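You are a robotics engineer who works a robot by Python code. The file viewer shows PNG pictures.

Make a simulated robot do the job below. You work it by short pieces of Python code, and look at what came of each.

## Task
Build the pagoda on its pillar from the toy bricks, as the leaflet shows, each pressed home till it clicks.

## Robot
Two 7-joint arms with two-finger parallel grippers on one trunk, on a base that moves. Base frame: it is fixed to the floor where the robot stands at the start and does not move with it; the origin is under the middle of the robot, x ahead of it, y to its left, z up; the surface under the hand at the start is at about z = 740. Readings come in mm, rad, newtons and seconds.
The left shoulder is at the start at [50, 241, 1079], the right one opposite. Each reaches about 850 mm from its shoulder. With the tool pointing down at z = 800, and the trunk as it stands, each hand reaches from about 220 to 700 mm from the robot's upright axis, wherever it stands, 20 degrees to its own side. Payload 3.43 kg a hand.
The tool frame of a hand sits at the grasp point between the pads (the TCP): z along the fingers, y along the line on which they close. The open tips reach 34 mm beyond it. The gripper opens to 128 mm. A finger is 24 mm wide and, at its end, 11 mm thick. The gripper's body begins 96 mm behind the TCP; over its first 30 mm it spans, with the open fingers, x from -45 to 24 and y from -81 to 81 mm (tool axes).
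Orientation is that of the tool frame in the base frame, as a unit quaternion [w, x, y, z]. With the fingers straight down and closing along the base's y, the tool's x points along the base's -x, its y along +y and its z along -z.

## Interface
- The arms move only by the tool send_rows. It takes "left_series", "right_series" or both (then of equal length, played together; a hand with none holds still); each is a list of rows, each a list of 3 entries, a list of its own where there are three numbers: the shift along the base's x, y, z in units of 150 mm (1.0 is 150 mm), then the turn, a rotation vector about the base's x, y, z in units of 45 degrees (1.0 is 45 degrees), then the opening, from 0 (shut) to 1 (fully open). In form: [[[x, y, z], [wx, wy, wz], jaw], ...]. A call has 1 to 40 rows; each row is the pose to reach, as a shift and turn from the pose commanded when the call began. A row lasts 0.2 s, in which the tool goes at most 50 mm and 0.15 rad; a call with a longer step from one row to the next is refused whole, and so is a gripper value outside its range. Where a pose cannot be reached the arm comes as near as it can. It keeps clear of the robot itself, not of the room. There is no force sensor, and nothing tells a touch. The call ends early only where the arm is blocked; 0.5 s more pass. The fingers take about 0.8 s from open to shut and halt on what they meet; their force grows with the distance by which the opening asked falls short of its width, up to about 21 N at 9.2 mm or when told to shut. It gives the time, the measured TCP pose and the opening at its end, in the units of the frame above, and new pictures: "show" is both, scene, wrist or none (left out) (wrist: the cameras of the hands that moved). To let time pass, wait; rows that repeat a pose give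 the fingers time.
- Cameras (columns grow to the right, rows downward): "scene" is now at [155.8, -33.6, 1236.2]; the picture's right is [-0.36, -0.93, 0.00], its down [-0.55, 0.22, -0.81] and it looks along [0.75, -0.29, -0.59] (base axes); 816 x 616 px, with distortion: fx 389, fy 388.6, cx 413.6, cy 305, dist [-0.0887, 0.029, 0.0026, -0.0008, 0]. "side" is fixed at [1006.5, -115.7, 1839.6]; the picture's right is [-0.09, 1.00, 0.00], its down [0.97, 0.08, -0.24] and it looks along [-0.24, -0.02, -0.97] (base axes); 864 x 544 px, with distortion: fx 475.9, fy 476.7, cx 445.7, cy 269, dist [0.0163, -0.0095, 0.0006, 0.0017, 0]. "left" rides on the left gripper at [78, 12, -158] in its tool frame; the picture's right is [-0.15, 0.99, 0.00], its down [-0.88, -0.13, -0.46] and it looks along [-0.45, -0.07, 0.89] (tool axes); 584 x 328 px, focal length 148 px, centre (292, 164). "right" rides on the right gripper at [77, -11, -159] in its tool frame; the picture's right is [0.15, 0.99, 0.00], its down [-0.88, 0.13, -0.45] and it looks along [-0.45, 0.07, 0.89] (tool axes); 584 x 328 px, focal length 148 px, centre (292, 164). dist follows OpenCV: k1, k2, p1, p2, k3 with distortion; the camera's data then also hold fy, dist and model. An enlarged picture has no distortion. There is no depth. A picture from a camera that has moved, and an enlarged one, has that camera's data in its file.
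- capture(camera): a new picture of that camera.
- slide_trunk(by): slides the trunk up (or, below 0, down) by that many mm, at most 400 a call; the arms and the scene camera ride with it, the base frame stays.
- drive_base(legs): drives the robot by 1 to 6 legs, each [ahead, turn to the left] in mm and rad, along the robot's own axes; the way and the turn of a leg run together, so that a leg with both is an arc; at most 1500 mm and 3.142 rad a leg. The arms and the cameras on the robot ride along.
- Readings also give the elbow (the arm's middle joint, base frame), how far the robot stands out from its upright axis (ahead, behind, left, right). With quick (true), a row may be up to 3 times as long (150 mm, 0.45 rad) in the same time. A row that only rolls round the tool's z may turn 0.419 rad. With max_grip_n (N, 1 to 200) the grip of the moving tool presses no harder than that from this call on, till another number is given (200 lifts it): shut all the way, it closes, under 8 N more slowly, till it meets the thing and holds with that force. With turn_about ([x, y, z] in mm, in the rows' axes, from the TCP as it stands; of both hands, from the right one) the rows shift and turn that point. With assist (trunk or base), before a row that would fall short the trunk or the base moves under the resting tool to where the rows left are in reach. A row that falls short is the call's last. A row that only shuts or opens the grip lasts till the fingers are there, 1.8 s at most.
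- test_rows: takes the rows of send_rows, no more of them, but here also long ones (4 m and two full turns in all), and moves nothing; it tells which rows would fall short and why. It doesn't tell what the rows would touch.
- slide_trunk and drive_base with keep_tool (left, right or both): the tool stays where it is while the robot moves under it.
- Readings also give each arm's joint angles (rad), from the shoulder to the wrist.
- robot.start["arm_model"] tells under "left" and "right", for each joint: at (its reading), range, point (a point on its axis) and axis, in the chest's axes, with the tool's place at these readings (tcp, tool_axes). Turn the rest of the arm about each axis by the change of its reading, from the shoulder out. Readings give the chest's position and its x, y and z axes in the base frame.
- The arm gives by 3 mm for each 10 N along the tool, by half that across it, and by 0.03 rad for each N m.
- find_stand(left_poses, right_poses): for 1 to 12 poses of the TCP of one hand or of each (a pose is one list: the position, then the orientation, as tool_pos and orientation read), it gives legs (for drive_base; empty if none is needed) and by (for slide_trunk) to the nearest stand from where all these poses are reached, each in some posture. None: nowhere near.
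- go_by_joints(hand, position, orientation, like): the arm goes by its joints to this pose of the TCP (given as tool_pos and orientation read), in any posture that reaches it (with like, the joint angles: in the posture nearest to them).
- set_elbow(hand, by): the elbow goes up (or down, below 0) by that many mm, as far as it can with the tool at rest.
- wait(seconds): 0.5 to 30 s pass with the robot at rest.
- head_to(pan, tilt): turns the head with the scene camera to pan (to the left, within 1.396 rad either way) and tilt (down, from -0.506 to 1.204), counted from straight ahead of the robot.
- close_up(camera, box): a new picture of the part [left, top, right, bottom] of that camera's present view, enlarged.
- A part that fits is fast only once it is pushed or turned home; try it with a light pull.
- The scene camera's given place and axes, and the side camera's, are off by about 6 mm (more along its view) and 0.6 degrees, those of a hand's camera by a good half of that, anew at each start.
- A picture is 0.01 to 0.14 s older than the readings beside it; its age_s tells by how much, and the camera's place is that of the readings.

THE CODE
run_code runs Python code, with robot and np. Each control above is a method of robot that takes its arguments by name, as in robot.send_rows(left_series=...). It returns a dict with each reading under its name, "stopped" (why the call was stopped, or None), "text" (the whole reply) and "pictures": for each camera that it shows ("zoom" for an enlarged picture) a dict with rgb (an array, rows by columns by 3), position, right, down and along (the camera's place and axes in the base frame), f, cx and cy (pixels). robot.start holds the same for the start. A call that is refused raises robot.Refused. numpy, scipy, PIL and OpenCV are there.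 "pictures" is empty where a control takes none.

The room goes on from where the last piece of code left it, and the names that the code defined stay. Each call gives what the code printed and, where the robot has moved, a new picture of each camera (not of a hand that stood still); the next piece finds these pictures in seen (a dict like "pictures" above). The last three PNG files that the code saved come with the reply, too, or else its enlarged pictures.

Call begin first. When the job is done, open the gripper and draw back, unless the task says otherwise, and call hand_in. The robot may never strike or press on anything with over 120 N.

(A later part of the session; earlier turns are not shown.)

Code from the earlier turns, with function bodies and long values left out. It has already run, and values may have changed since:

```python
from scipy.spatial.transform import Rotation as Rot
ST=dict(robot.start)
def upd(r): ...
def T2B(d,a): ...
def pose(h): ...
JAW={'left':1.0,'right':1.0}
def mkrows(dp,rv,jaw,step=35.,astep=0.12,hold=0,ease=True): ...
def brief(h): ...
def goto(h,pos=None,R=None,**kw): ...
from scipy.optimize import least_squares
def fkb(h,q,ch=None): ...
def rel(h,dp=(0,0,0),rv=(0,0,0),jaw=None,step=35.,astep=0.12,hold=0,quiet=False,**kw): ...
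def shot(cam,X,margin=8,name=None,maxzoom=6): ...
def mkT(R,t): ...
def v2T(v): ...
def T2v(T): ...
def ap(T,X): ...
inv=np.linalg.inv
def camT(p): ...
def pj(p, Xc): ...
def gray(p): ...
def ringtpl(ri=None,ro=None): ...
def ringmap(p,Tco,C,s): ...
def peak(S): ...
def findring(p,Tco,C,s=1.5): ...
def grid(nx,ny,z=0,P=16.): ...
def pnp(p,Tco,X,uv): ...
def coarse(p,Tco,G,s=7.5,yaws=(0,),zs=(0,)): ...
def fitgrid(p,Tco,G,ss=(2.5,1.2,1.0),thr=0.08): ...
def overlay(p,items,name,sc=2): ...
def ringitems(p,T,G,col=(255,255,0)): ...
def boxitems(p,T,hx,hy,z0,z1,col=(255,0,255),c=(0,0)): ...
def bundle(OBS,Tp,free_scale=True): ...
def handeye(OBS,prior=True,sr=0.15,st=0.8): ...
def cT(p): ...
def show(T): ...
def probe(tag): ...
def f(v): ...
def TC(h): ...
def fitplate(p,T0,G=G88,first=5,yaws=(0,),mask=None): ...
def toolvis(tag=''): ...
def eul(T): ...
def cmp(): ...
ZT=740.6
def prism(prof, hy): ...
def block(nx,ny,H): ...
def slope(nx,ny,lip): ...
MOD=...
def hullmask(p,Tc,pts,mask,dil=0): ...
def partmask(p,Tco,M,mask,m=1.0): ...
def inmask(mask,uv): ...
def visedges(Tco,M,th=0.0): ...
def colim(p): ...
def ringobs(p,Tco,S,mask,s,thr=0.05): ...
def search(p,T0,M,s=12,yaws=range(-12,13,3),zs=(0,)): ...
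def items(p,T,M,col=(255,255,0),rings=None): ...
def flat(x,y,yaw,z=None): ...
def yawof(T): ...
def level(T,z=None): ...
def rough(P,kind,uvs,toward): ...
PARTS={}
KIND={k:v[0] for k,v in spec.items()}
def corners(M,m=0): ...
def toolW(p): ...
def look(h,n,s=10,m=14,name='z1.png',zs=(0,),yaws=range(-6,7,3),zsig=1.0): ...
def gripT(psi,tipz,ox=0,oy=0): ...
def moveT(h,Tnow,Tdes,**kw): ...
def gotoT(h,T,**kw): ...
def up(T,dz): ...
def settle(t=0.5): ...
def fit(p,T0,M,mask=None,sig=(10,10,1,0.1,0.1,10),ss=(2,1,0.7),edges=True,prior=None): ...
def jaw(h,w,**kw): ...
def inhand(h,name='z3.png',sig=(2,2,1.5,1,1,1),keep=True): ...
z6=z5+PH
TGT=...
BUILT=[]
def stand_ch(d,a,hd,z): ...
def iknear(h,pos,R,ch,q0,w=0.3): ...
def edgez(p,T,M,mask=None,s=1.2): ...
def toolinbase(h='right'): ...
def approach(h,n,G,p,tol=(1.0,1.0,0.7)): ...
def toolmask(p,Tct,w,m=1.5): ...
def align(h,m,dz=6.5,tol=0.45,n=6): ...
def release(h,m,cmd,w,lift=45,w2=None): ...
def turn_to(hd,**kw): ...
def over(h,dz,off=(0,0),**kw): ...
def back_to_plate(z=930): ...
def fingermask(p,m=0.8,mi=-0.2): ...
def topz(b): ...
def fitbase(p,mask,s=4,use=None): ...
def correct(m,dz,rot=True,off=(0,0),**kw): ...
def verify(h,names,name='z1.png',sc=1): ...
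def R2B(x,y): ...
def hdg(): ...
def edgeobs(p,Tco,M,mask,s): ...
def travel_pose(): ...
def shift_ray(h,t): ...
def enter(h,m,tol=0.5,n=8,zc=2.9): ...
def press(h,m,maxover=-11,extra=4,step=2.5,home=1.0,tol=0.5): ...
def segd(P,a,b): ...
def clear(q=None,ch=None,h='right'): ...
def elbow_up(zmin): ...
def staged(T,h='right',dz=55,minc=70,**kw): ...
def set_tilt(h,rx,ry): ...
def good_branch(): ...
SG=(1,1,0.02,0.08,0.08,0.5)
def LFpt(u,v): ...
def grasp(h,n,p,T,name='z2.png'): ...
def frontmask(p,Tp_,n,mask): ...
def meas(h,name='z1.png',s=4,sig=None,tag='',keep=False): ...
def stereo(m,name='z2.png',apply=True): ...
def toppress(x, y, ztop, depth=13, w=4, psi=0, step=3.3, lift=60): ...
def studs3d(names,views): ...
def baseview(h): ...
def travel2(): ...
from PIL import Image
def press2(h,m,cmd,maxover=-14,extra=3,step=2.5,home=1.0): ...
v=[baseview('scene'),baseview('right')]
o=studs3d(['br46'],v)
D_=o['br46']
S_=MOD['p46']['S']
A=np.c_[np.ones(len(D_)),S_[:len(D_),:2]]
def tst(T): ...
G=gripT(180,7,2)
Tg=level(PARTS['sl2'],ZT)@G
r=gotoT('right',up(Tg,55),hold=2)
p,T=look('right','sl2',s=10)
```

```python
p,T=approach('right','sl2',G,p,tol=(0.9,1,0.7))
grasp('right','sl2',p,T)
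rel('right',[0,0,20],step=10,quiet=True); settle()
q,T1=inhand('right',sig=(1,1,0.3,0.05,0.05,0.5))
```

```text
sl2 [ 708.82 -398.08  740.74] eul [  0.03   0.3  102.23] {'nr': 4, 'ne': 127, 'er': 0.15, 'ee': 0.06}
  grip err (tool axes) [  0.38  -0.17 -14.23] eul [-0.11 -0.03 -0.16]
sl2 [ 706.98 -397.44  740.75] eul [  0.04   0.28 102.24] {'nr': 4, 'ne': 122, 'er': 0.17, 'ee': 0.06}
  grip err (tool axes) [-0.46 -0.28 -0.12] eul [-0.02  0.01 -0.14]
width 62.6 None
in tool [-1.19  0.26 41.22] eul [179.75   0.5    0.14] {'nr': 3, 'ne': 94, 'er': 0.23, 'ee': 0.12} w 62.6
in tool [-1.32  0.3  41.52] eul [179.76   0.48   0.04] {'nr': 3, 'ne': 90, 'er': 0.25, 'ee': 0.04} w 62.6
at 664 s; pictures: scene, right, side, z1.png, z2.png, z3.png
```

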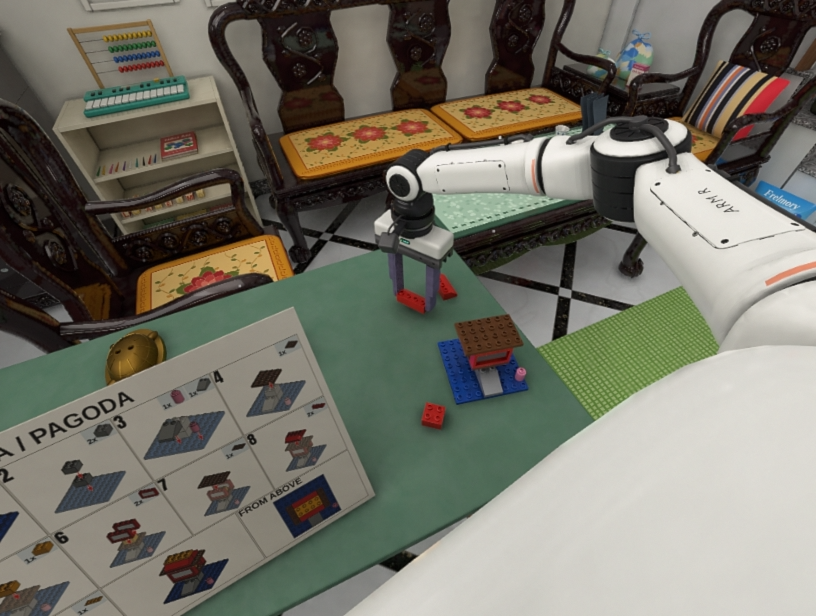

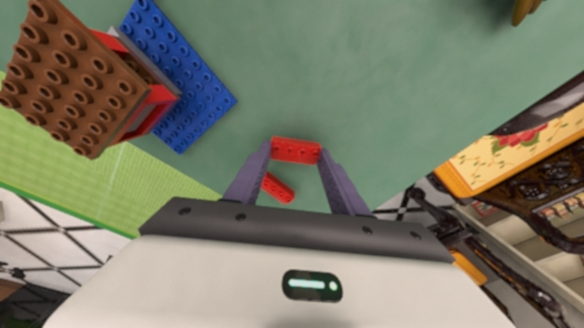

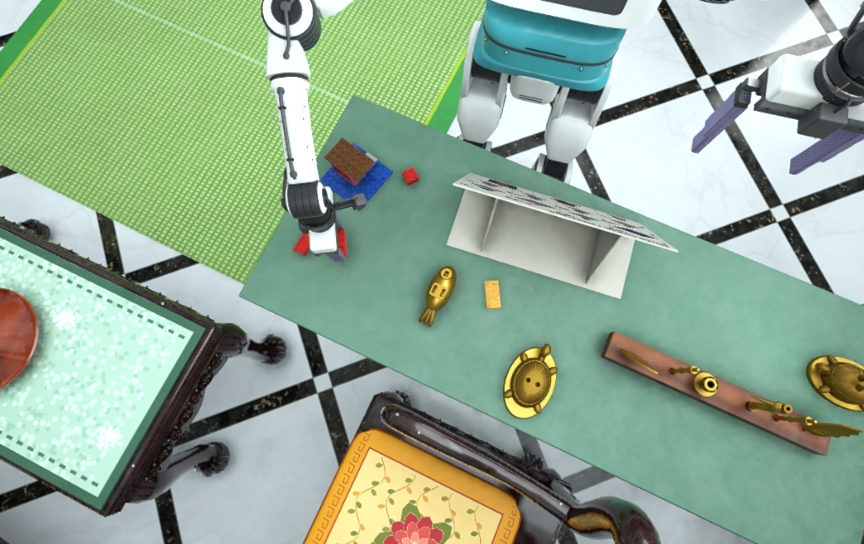

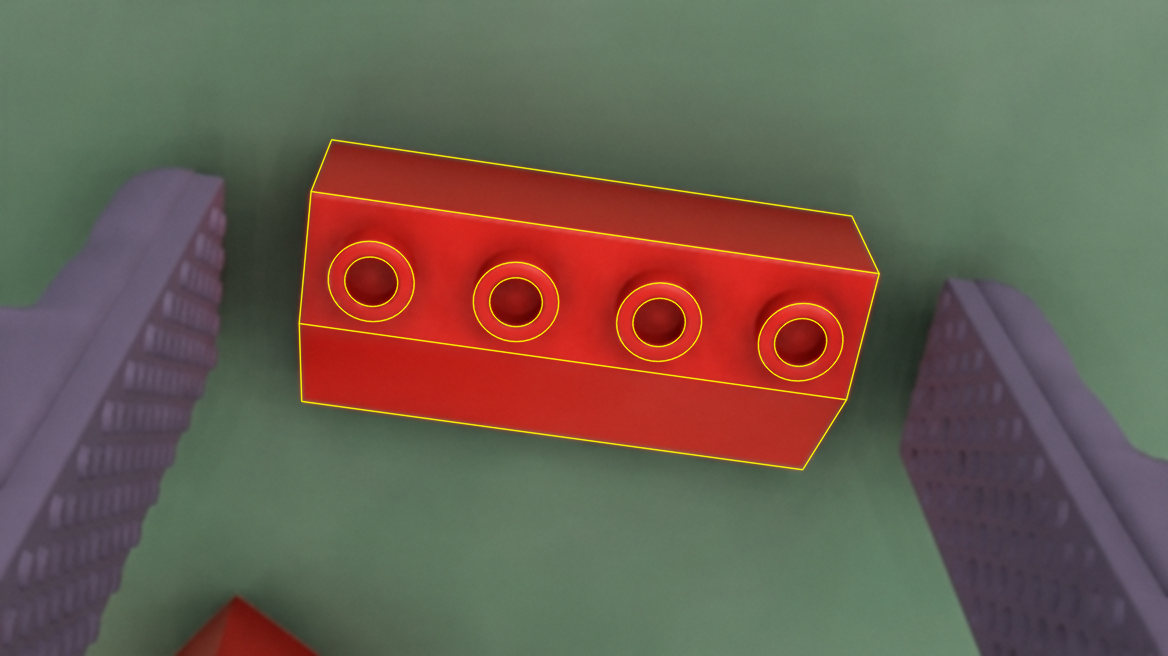

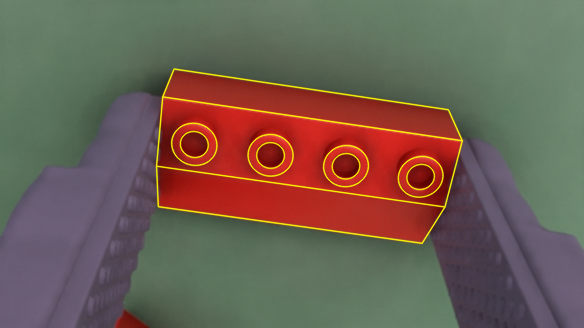

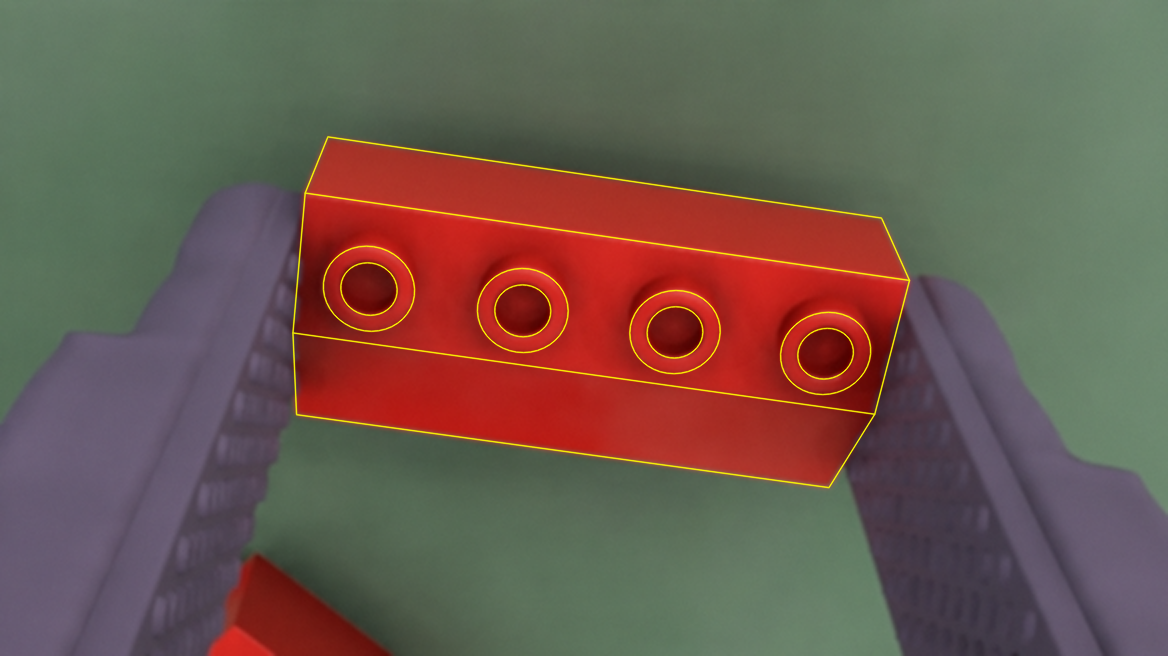

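```python
P,R=pose('right'); r=goto('right',[P[0],P[1],945]); assert not r['short']
r=over('right',65); assert not r['short']
r=over('right',22,hold=2); settle()
m=meas('right',s=7)
m=stereo(m)
```

```text
right p=[ 706.4 -395.4  945.6] yaw=-77.66 zaxis=[-0.47 -0.21] w=62.6 elbow=[417.3, -448.6, 1206.0] chestz=1187.2 stop=None
right p=[ 538.2 -391.9  941.3] yaw=-32.88 zaxis=[ 0.55 -0.16] w=62.6 elbow=[259.6, -512.8, 1195.3] chestz=1187.2 stop=None
right p=[ 539.7 -392.5  900.5] yaw=-32.41 zaxis=[ 0.25 -0.79] w=62.6 elbow=[269.8, -511.5, 1187.4] chestz=1188.1 stop=None
 ERR [-0.43  0.8  22.84] deg [ 0.38  0.38 -0.09] | slip [ 0.23 -0.05 -0.  ] | base [ 526.72 -384.95  742.56] -32.51 tcpz 900.9 w 62.6 [3, 87, 0.04, 0.08] [24, 156, 0.05, 0.27]
stereo: along ray -0.51 miss 0.08 angle 27.0 ERR [-0.24  0.83 23.31] {'nr': 2, 'ne': 57, 'er': 0.07, 'ee': 0.03} {'nr': 35, 'ne': 275, 'er': 0.05, 'ee': 0.08}
at 669 s; pictures: scene, right, side, z1.png, z2.png
```

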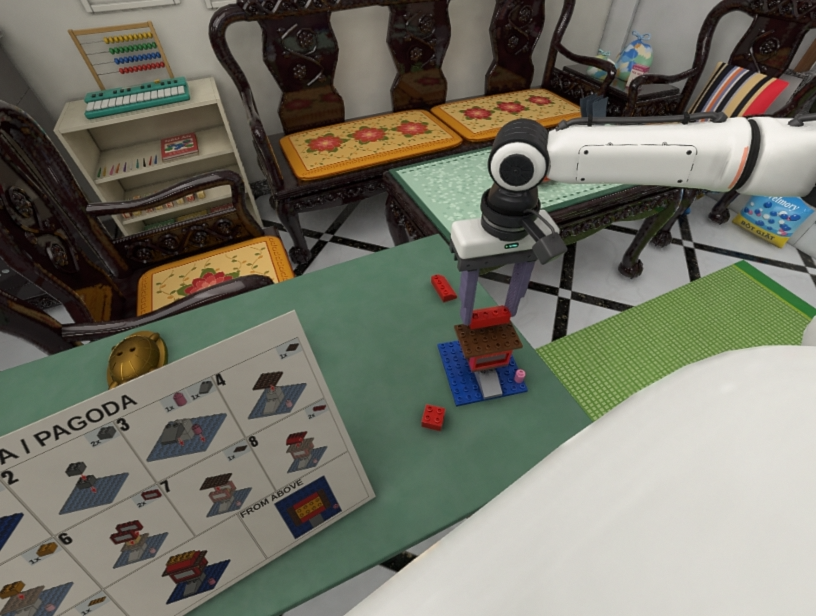

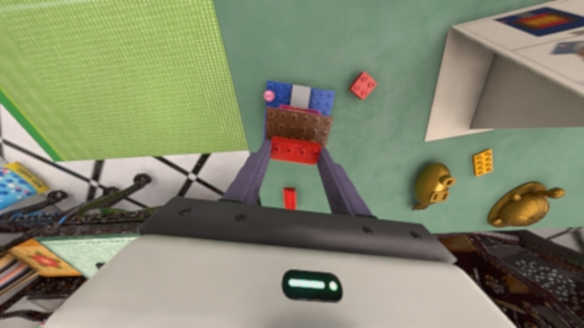

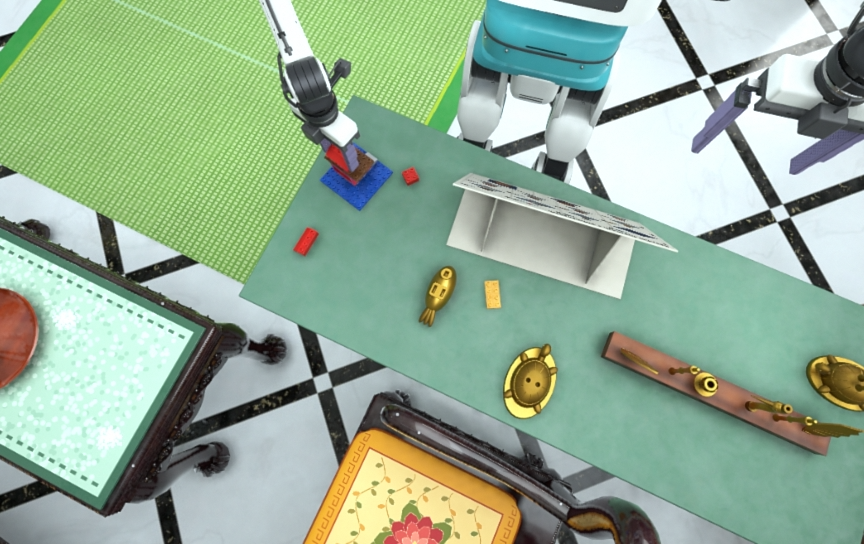

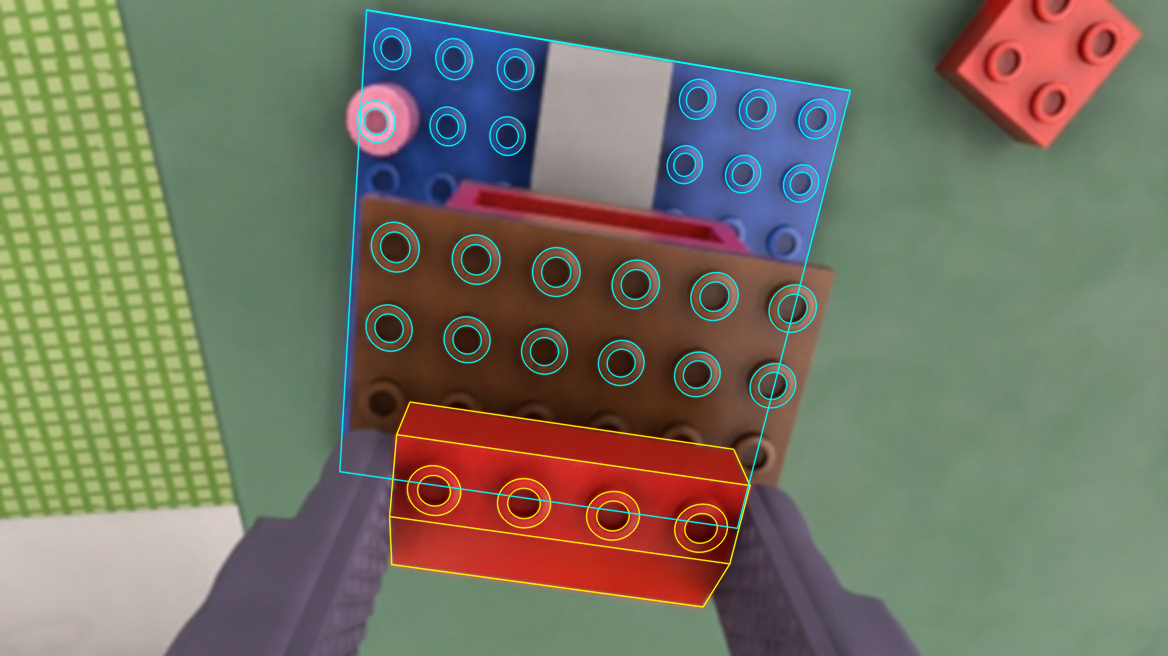

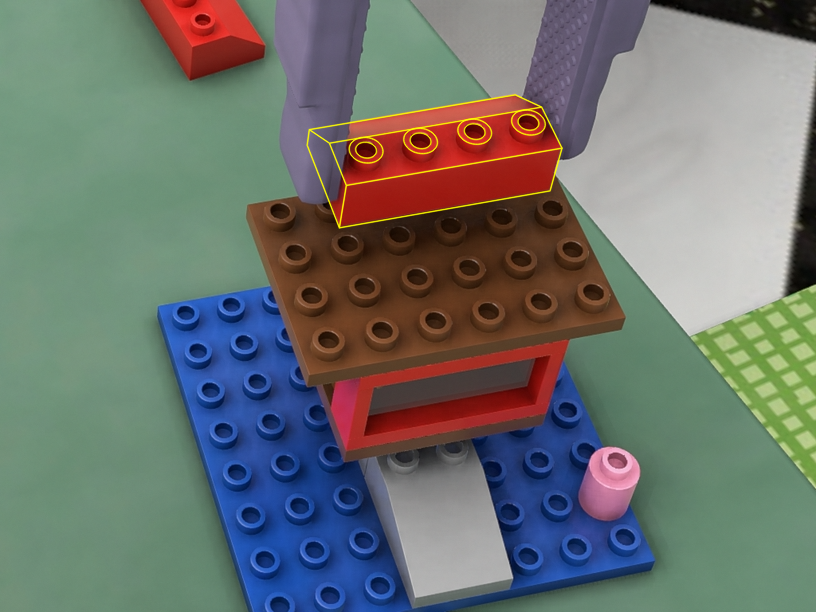

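```python
correct(m,9); m=meas('right',name=None)
m=stereo(m); m=meas('right',name=None); m=stereo(m)
m=align('right',m,6.5,tol=0.9,n=3)
m,ok=enter('right',m,tol=0.5,n=10); print(ok)
m=meas('right'); m=stereo(m,apply=False)
```

```text
ERR [ 0.3  -0.39  8.86] deg [ 0.08 -0.1   0.2 ] | slip [ 0.   -0.03  0.  ] | base [ 526.78 -383.52  741.82] -32.37 tcpz 885.7 w 62.6 [3, 88, 0.05, 0.11] [24, 151, 0.06, 0.28]
stereo: along ray -0.02 miss 0.11 angle 27.0 ERR [ 0.31 -0.39  8.88] {'nr': 2, 'ne': 56, 'er': 0.06, 'ee': 0.04} {'nr': 35, 'ne': 273, 'er': 0.06, 'ee': 0.09}
 ERR [ 0.3 -0.4  8.9] deg [ 0.1  -0.08  0.22] | slip [0.   0.03 0.  ] | base [ 526.79 -383.49  741.79] -32.38 tcpz 885.7 w 62.6 [3, 85, 0.04, 0.12] [24, 152, 0.06, 0.29]
stereo: along ray 0.01 miss 0.09 angle 27.0 ERR [ 0.3  -0.4   8.89] {'nr': 2, 'ne': 56, 'er': 0.06, 'ee': 0.04} {'nr': 35, 'ne': 273, 'er': 0.06, 'ee': 0.09}
 ERR [ 0.05 -1.38  6.83] deg [ 0.12 -0.06  0.25] | slip [-0.05 -0.01  0.  ] | base [ 526.88 -383.92  740.94] -32.49 tcpz 885.2 w 62.6 [3, 92, 0.06, 0.13] [24, 151, 0.07, 0.25]
 ERR [0.32 0.31 6.71] deg [ 0.13 -0.09  0.18] | slip [-0.02 -0.02  0.  ] | base [ 526.18 -385.42  740.8 ] -32.39 tcpz 883.3 w 62.6 [3, 87, 0.03, 0.11] [24, 150, 0.06, 0.3]
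entry ERR [0.02 0.08 3.6 ] deg [ 0.06 -0.05  0.05] | slip [-0.05 -0.02  0.01] | base [ 526.97 -384.    740.84] -32.25 tcpz 881.0 w 62.6 [3, 86, 0.04, 0.12] [24, 154, 0.07, 0.29]
True
 ERR [0.02 0.08 3.62] deg [ 0.07 -0.04  0.02] | slip [-0.02 -0.01  0.  ] | base [ 526.95 -383.96  740.83] -32.23 tcpz 881.0 w 62.6 [3, 88, 0.05, 0.13] [24, 155, 0.07, 0.29]
stereo: along ray 0.18 miss 0.1 angle 27.0 ERR [-0.05  0.06  3.45] {'nr': 2, 'ne': 57, 'er': 0.09, 'ee': 0.03} {'nr': 35, 'ne': 277, 'er': 0.06, 'ee': 0.08}
at 674 s; pictures: scene, right, side, z1.png, z2.png
```

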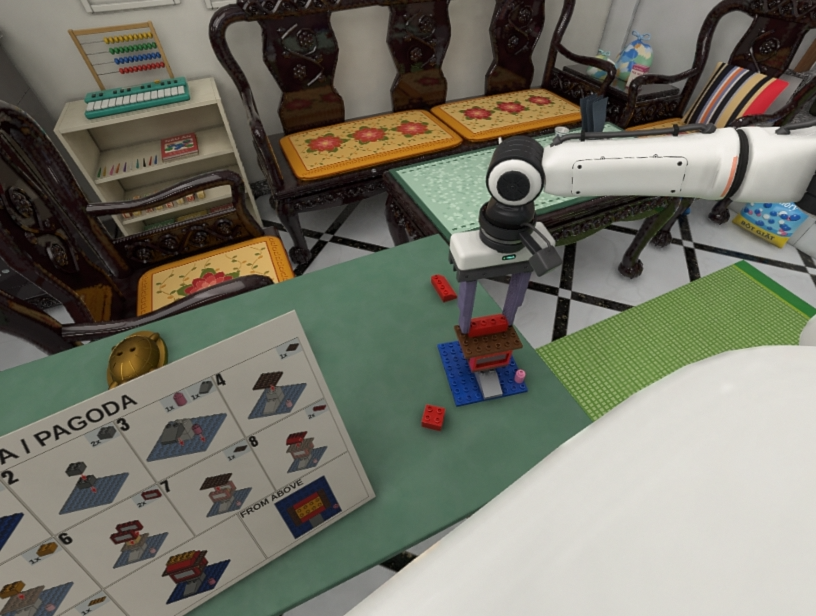

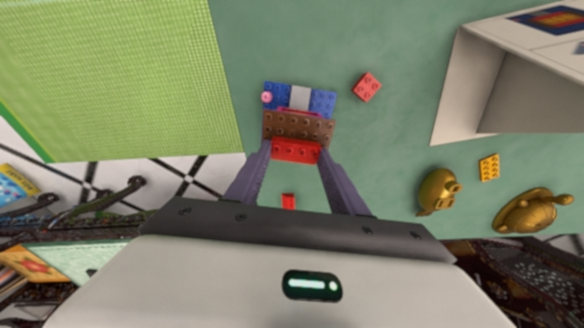

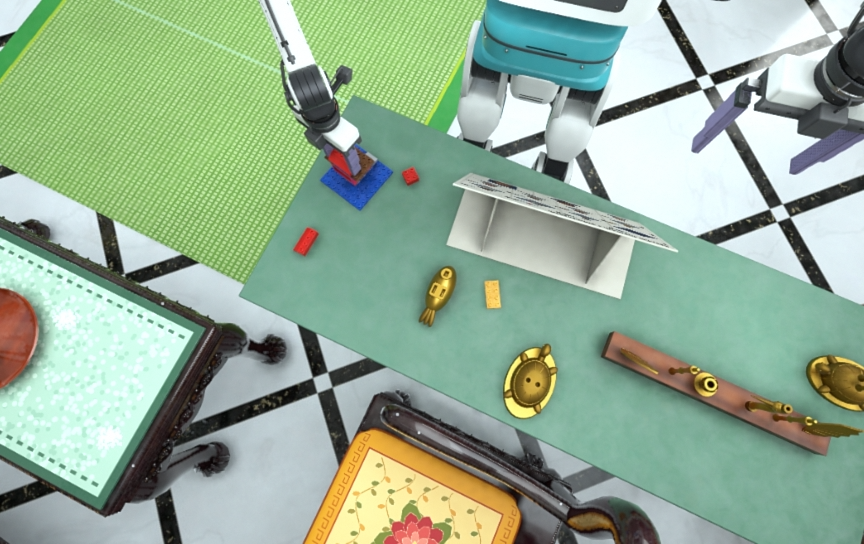

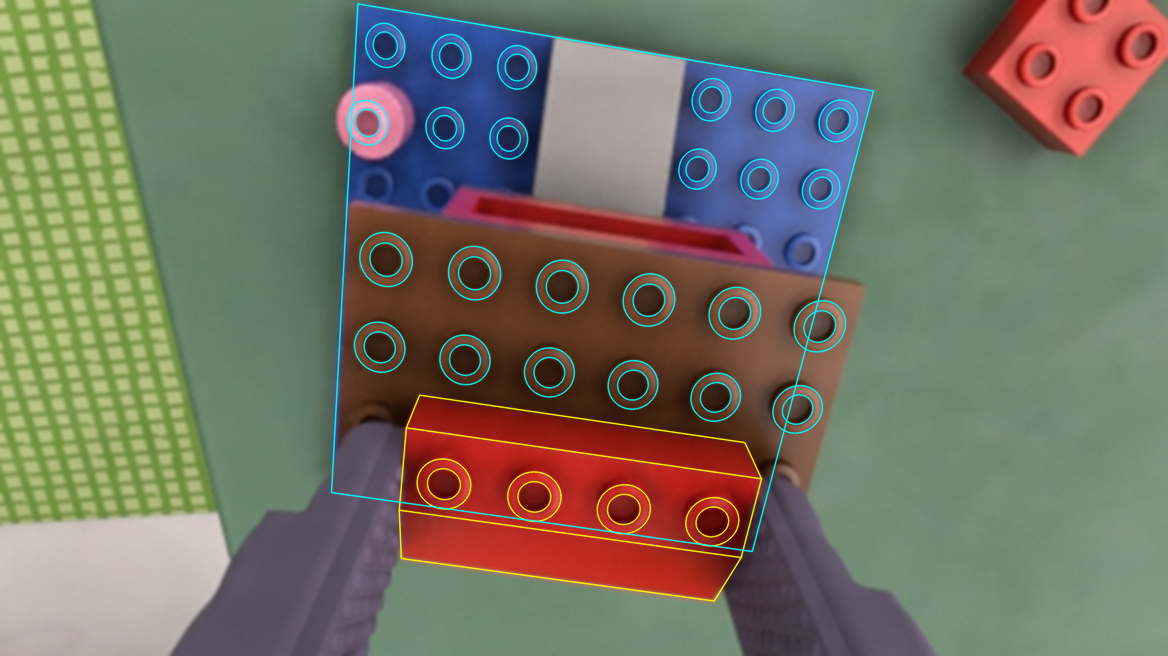

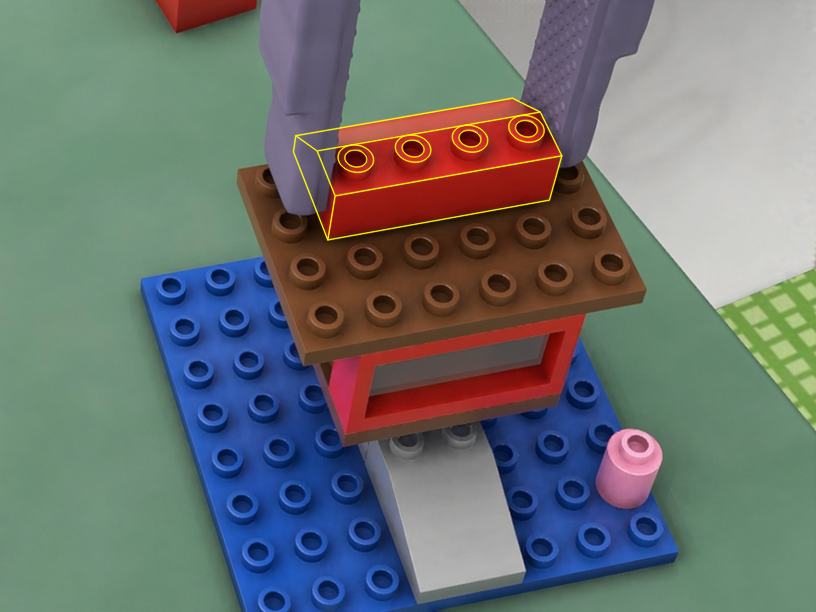

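```python
def lean(m):
    p=m['p']; M=MOD[KIND[m['n']]]
    mk=partmask(p,m['Tb'],M,fingermask(p,mi=1.2),1.5)
    sv=PARTS['base']; Tb_,ip,_=fitbase(p,mk,0,use=['base','pink']); PARTS['base']=sv
    for b in BUILT:
        if topz(b)>topz('br46')+0.1: partmask(p,m['Tp']@TGT[b],MOD[KIND[b]],mk)
    d=[]
    for C,u in ringobs(p,m['Tp']@TGT['br46'],MOD['p46']['S'],mk,1.0):
        Tc=inv(Tb_); ray=Tc[:3,:3]@np.array([(u[0]-p['cx'])/p['f'],(u[1]-p['cy'])/p['f'],1]); X=ap(TGT['br46'],C)
        d.append((Tc[:3,3]+ray*(X[2]-Tc[2,3])/ray[2]-X)[:2])
    return np.mean(d,0).round(2) if d else np.array([np.nan,np.nan])
def press3(h,m,cmd,maxover=-14,extra=2.5,step=2.5,home=1.0,ml=1.3):
    l0=lean(m); print('lean0',l0)
    while cmd-step>=maxover and m['E'][2,3]>home:
        r=rel(h,[0,0,-step],hold=2,quiet=True); cmd-=step; settle(); m=meas(h,sig=SG,name=None,tag=f'cmd {cmd:.1f}'); l=lean(m); print('   lean',l)
        if r['stopped']: return m,cmd
        if np.linalg.norm(m['E'][:2,3])>1.1 or np.abs(eul(m['E'])).max()>1.5 or np.linalg.norm(l-l0)>ml: print('drifted'); return m,cmd
    if m['E'][2,3]<=home and extra:
        r=rel(h,[0,0,-extra],hold=2,quiet=True); cmd-=extra; settle(); m=meas(h,sig=SG,tag=f'cmd {cmd:.1f}'); print('   lean',lean(m))
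    return m,cmd
m,cmd=press3('right',m,2.9,maxover=-13)
m=meas('right'); m=stereo(m,apply=False)
```

```text
lean0 [-0.04 -0.43]
cmd 0.4 ERR [0.01 0.07 3.33] deg [0.04 0.07 0.04] | slip [-0.03 -0.01  0.  ] | base [ 525.18 -385.09  741.2 ] -32.3 tcpz 880.8 w 62.6 [3, 89, 0.05, 0.13] [24, 153, 0.05, 0.28]
   lean [ 0.18 -0.23]
cmd -2.1 ERR [-0.02  0.05  3.13] deg [-0.    0.15  0.04] | slip [-0.05 -0.01  0.  ] | base [ 525.16 -385.05  741.18] -32.31 tcpz 880.6 w 62.6 [3, 88, 0.04, 0.12] [24, 154, 0.06, 0.28]
   lean [ 0.23 -0.21]
cmd -4.6 ERR [-0.01  0.06  2.95] deg [0.02 0.3  0.02] | slip [-0.04 -0.03  0.  ] | base [ 526.05 -383.47  740.55] -32.26 tcpz 880.1 w 62.6 [3, 87, 0.04, 0.13] [24, 154, 0.05, 0.34]
   lean [ 0.27 -0.31]
cmd -7.1 ERR [-0.03  0.02  2.61] deg [0.08 0.59 0.07] | slip [-0.05 -0.03  0.  ] | base [ 526.24 -384.36  741.19] -32.26 tcpz 879.8 w 62.6 [3, 88, 0.03, 0.13] [24, 154, 0.06, 0.26]
   lean [ 0.41 -0.2 ]
cmd -9.6 ERR [-0.13  0.01 -0.04] deg [0.14 0.52 0.05] | slip [-0.09 -0.03  0.01] | base [ 525.24 -383.62  741.29] -32.22 tcpz 876.9 w 62.6 [3, 88, 0.05, 0.14] [24, 147, 0.08, 0.24]
   lean [ 0.48 -0.23]
cmd -12.1 ERR [-0.91 -0.05 -0.23] deg [0.28 0.12 0.08] | slip [-0.17 -0.05  0.  ] | base [ 525.83 -384.73  740.87] -32.29 tcpz 876.6 w 62.6 [3, 89, 0.02, 0.16] [19, 157, 0.1, 0.17]
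   lean [ 0.76 -0.09]
 ERR [-0.86 -0.05 -0.29] deg [0.3  0.14 0.04] | slip [-0.16 -0.07  0.01] | base [ 525.84 -384.73  740.93] -32.27 tcpz 876.6 w 62.6 [3, 87, 0.03, 0.16] [24, 151, 0.46, 0.2]
stereo: along ray -0.83 miss 0.26 angle 26.0 ERR [-0.54  0.01  0.48] {'nr': 2, 'ne': 55, 'er': 0.05, 'ee': 0.11} {'nr': 23, 'ne': 232, 'er': 0.07, 'ee': 0.08}
at 682 s; pictures: scene, right, side, z1.png, z2.png
```

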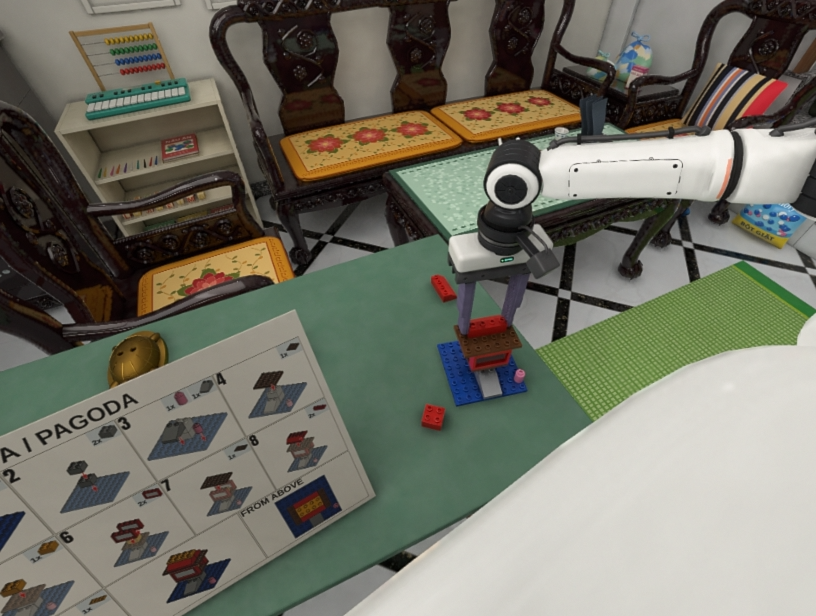

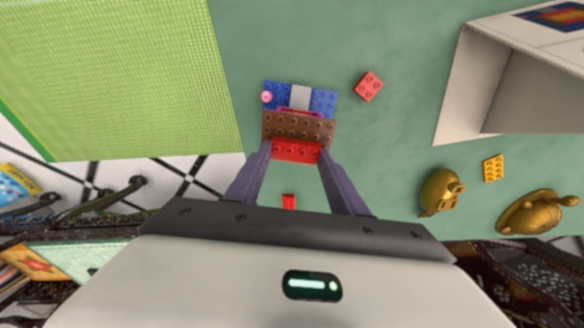

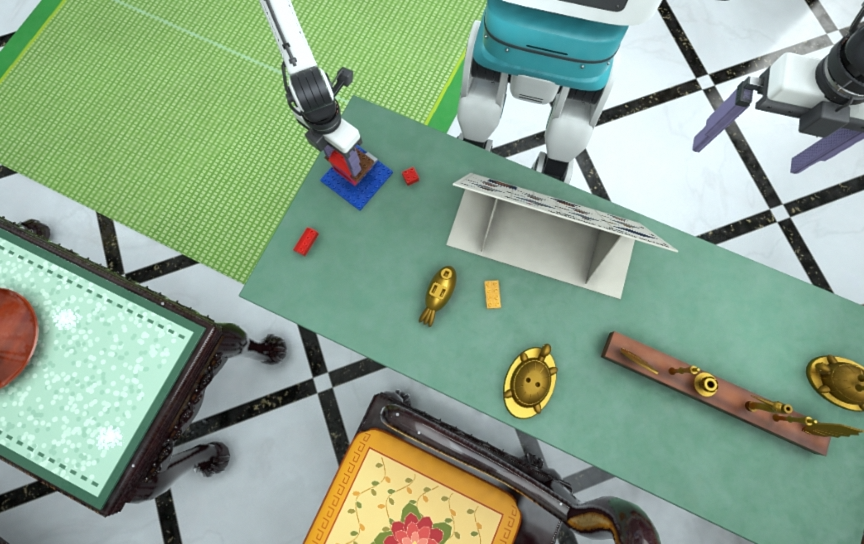

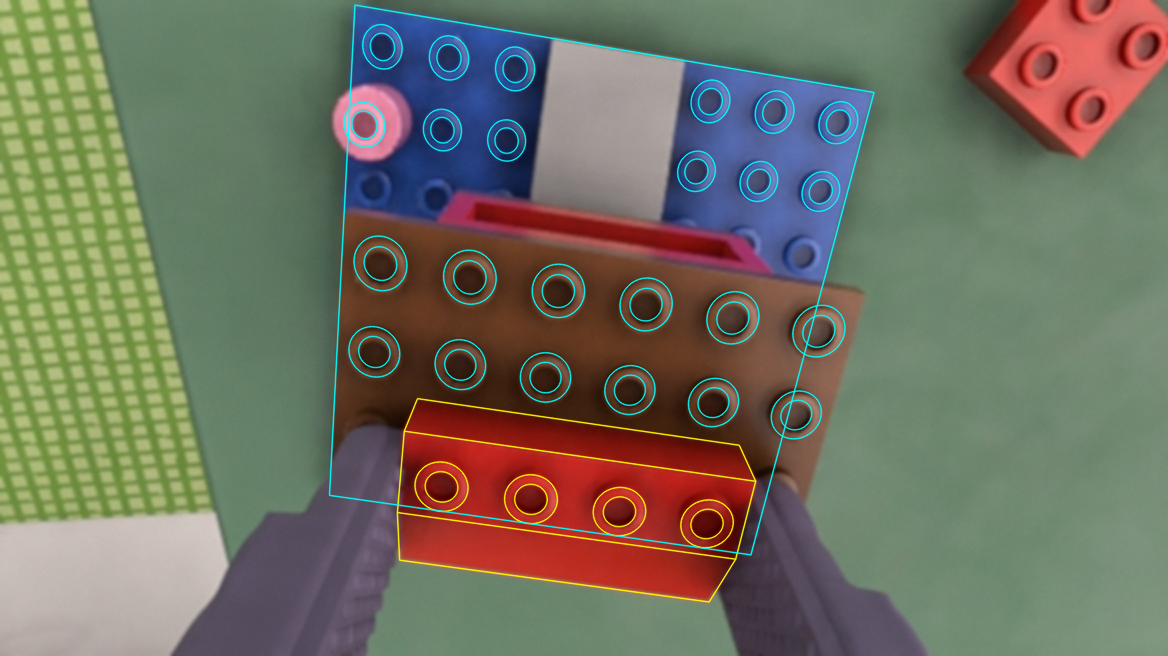

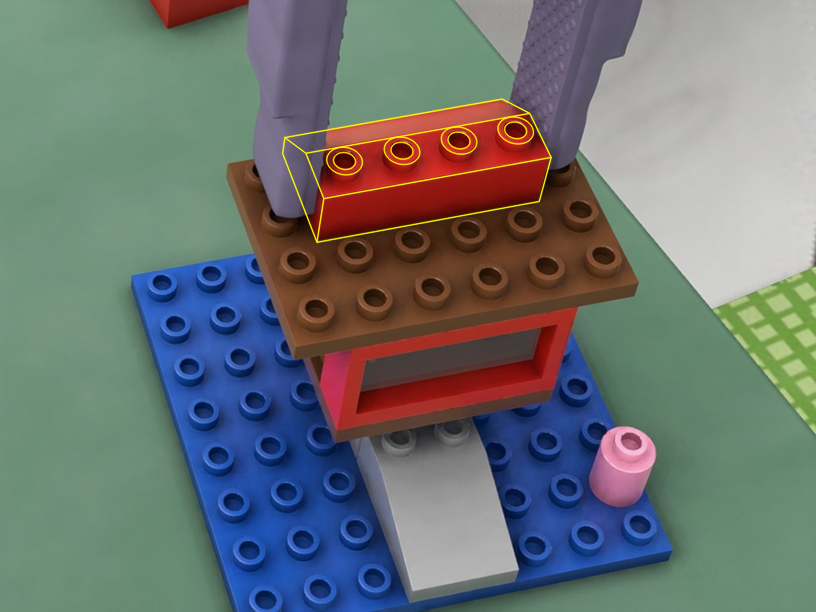

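```python
release('right',m,cmd,80,lift=60)
goto('right',np.r_[T2B(300,120),1000],quiet=True); settle()
v=[baseview('scene'),baseview('right')]
o=studs3d(['br46','sl2'],v)
p,Tp_=verify('scene',['sl2','br46'],'z2.png')
```

```text
width 79.3 None
scene {'nr': 22, 'ne': 86, 'er': 0.03, 'ee': 0.07}
right {'nr': 13, 'ne': 146, 'er': 0.05, 'ee': 0.04}
br46 mean [ 0.8  -0.22  0.62] z each [0.48 0.64 0.74 0.82 0.95 1.05 0.31 0.42 0.57 0.66 0.71 0.86 0.24 1.04 0.63 0.02 0.41]
sl2 mean [ 0.96 -0.32  0.41] z each [0.53 0.51 0.41 0.2 ]
base [ 526.18 -383.85  740.68] eul [  0.01  -0.04 -32.21] {'nr': 22, 'ne': 86, 'er': 0.03, 'ee': 0.07}
   sl2 height over seat 1.61 {'nr': 4, 'ne': 92, 'er': 0.25, 'ee': 0.16} studs [1.7, 1.6, 1.5, 1.4]
   br46 height over seat -3.76 {'nr': 0, 'ne': 67, 'er': None, 'ee': 0.08} studs []
at 687 s; pictures: scene, right, side, z2.png
```

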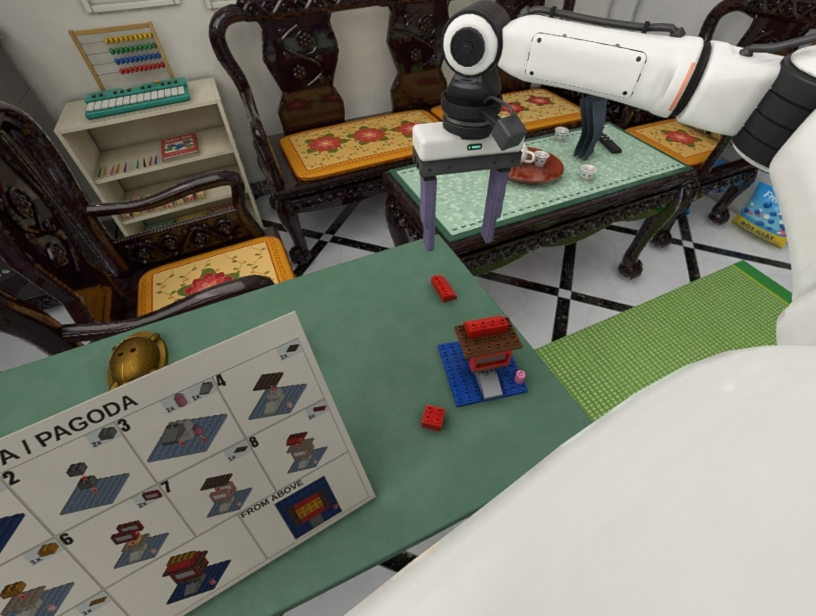

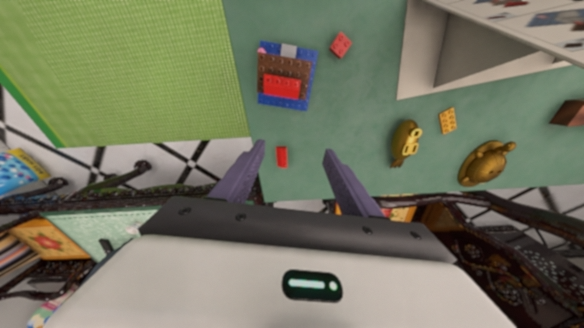

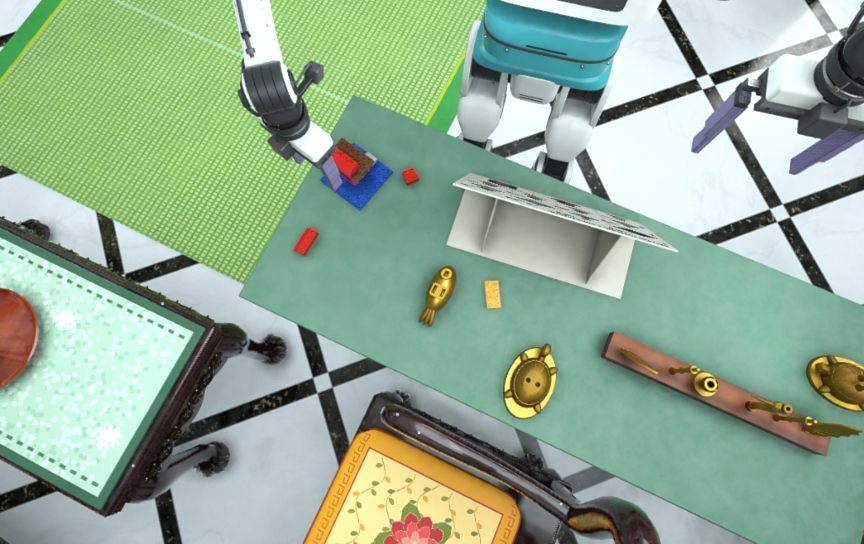

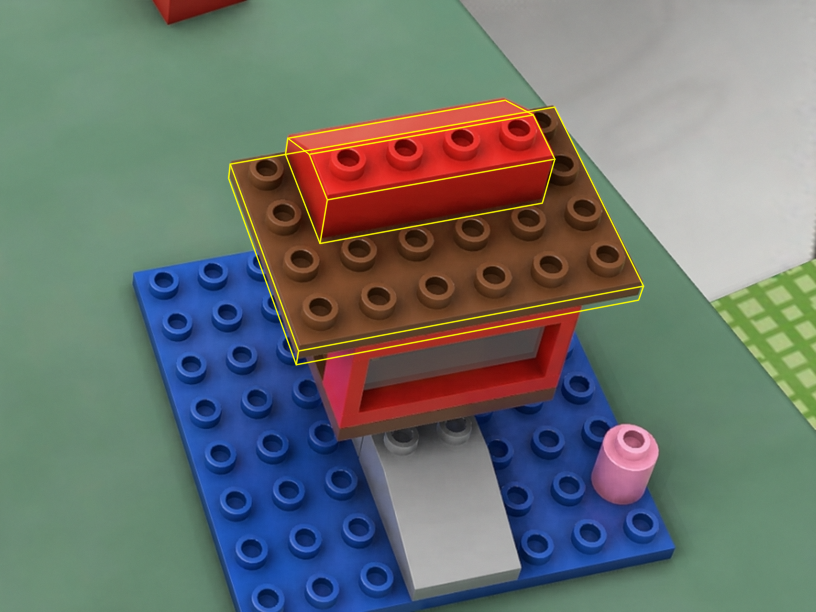

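```python
TGT0={k:v.copy() for k,v in TGT.items()}
def leanfit(names,views,T0=None):
    L=np.eye(4) if T0 is None else T0
    for s_ in (2.2,1.0):
        obs=[]
        for p,Tp_ in views:
            for n in names:
                mk=np.zeros(p['rgb'].shape[:2],np.uint8)
                for b in BUILT:
                    if topz(b)>topz(n)+0.1: partmask(p,Tp_@L@TGT0[b],MOD[KIND[b]],mk)
                for C,u in ringobs(p,Tp_@L@TGT0[n],MOD[KIND[n]]['S'],mk,s_): obs.append((p,Tp_,ap(TGT0[n],C),u))
        c=np.array([0,0,100.]); A=v2T(np.r_[c,0,0,0])
        f=lambda v: np.concatenate([(pj(p,ap(Tp_@A@v2T(v)@inv(A),X))-u).ravel()*Tp_[2,3]/p['f'] for p,Tp_,X,u in obs])
        o=least_squares(f,np.zeros(6),loss='cauchy',f_scale=0.08,x_scale=[1,1,1,.02,.02,.02]); L=A@v2T(o.x)@inv(A)
    print(names,'at z=100:',o.x[:3].round(2),'deg',np.degrees(o.x[3:]).round(2),'n',len(obs),'res',np.median(np.abs(o.fun)).round(3))
    return L
L=leanfit(['br46','sl2'],v); La=leanfit(['br46'],v)
p=shot('scene',ap(PARTS['base'],np.array([[x,y,z] for x in(-40,20) for y in(-35,35) for z in (6,60)])),margin=1); Image.fromarray(p['rgb']).save('z1.png')
```

```text
['br46', 'sl2'] at z=100: [ 0.78 -0.26  0.53] deg [0.37 0.54 0.16] n 32 res 0.045
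['br46'] at z=100: [ 0.79 -0.25  0.51] deg [0.4  0.74 0.16] n 24 res 0.033
at 687 s; pictures: z1.png
```

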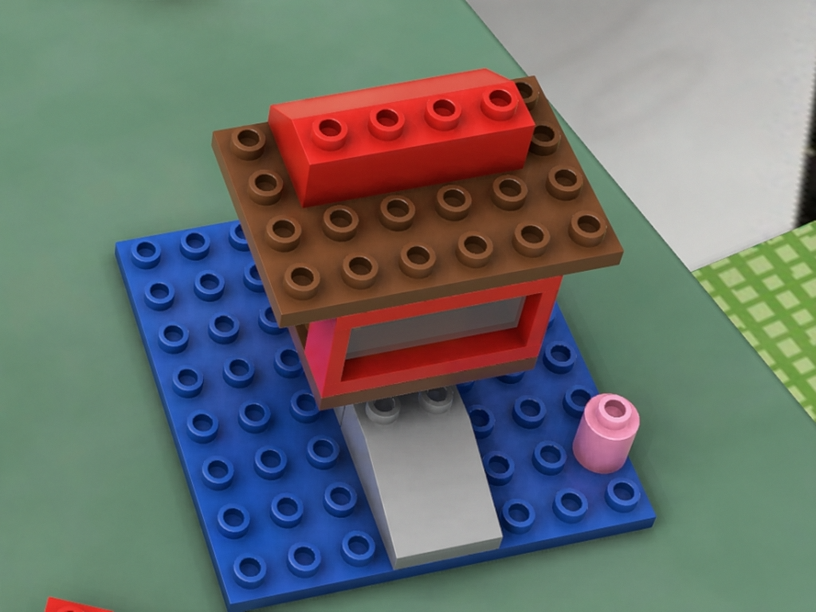

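```python
for n in ['br46','sl2','sl1']: TGT[n]=La@TGT0[n]
G=gripT(0,7,1.5)
Tg=level(PARTS['sl1'],ZT)@G
r=gotoT('right',up(Tg,190),jaw=84/128); assert not r['short']
r=gotoT('right',up(Tg,55),hold=2); assert not r['short']; settle()
p,T=look('right','sl1',s=10)
print(clear(),ST['right_joint angles'])
```

```text
right p=[ 704.1 -481.1  971.7] yaw=67.83 zaxis=[0.25 0.03] w=83.7 elbow=[401.4, -453.5, 1202.6] chestz=1188.8 stop=None
right p=[ 708.1 -479.   834.7] yaw=67.83 zaxis=[-0.16 -0.38] w=83.7 elbow=[420.3, -440.0, 1148.3] chestz=1191.1 stop=None
sl1 [ 703.95 -480.01  741.33] eul [ 0.01  0.   67.69] {'nr': 4, 'ne': 102, 'er': 0.03, 'ee': 0.07}
{'upper': 332, 'fore': 291, 'wrist': 290, 'body': 261, 'cam': 367, 'fing': 332} [1.4, 0.761, -1.691, 0.866, 1.623, -1.312, -1.239]
at 692 s; pictures: scene, right, side, z1.png
```

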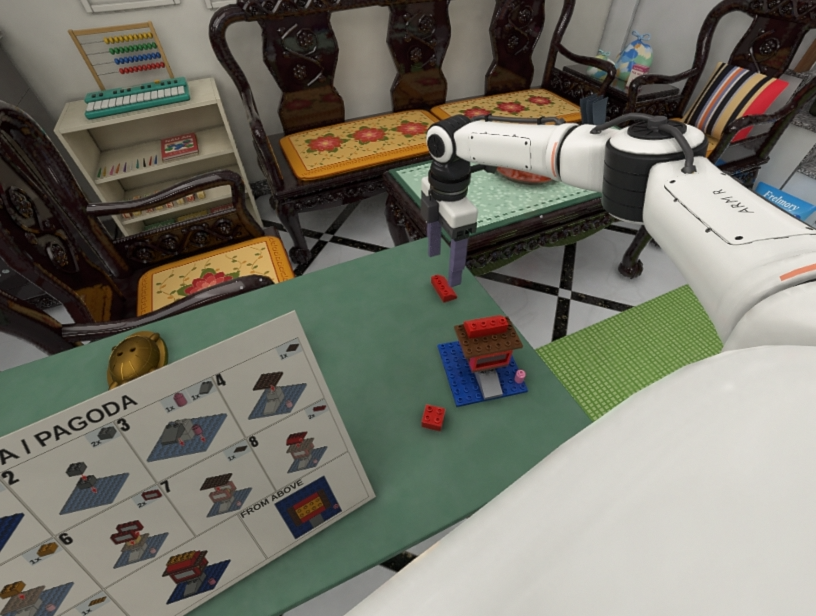

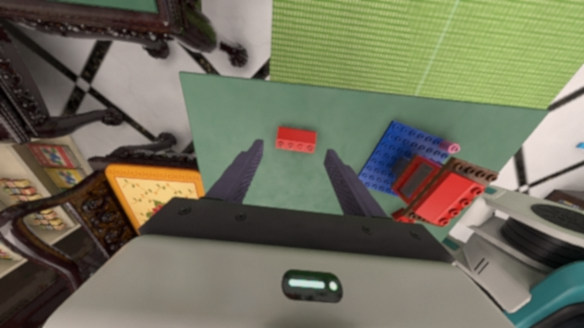

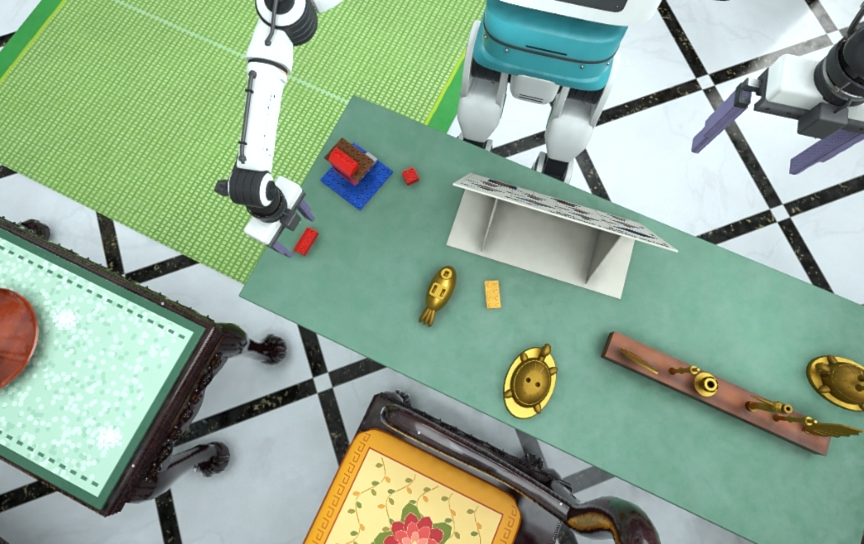

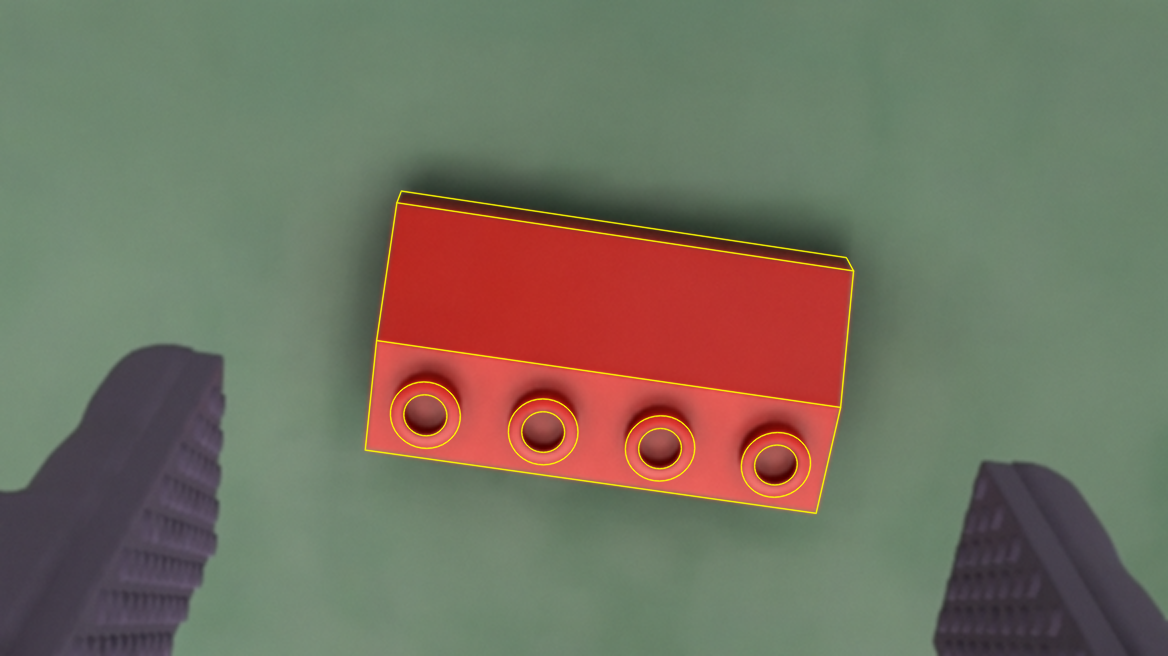

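```python
G=gripT(0,7,1.2)
p,T=approach('right','sl1',G,p,tol=(0.8,1,0.7))
grasp('right','sl1',p,T)
rel('right',[0,0,20],step=10,quiet=True); settle()
q,T1=inhand('right',sig=(1,1,0.3,0.05,0.05,0.5))
```

```text
sl1 [ 702.58 -481.04  740.83] eul [ 0.03 -0.02 67.66] {'nr': 4, 'ne': 110, 'er': 0.05, 'ee': 0.08}
  grip err (tool axes) [  2.47  -0.67 -12.97] eul [-0.42 -0.21 -0.07]
sl1 [ 704.18 -480.95  741.38] eul [ 0.02 -0.02 67.69] {'nr': 4, 'ne': 110, 'er': 0.05, 'ee': 0.08}
  grip err (tool axes) [ 0.54  0.   -1.22] eul [ 0.15 -0.07  0.  ]
sl1 [ 704.15 -480.71  739.26] eul [ 0.01 -0.02 67.7 ] {'nr': 4, 'ne': 110, 'er': 0.04, 'ee': 0.08}
  grip err (tool axes) [ 0.48  0.01 -0.13] eul [0.14 0.   0.01]
width 62.7 None
in tool [ 0.73  0.25 41.17] eul [-179.87   -0.02  179.98] {'nr': 3, 'ne': 89, 'er': 0.03, 'ee': 0.08} w 62.7
in tool [ 0.73  0.25 41.16] eul [-179.87   -0.04  179.99] {'nr': 3, 'ne': 89, 'er': 0.03, 'ee': 0.05} w 62.7
at 700 s; pictures: scene, right, side, z1.png, z2.png, z3.png
```

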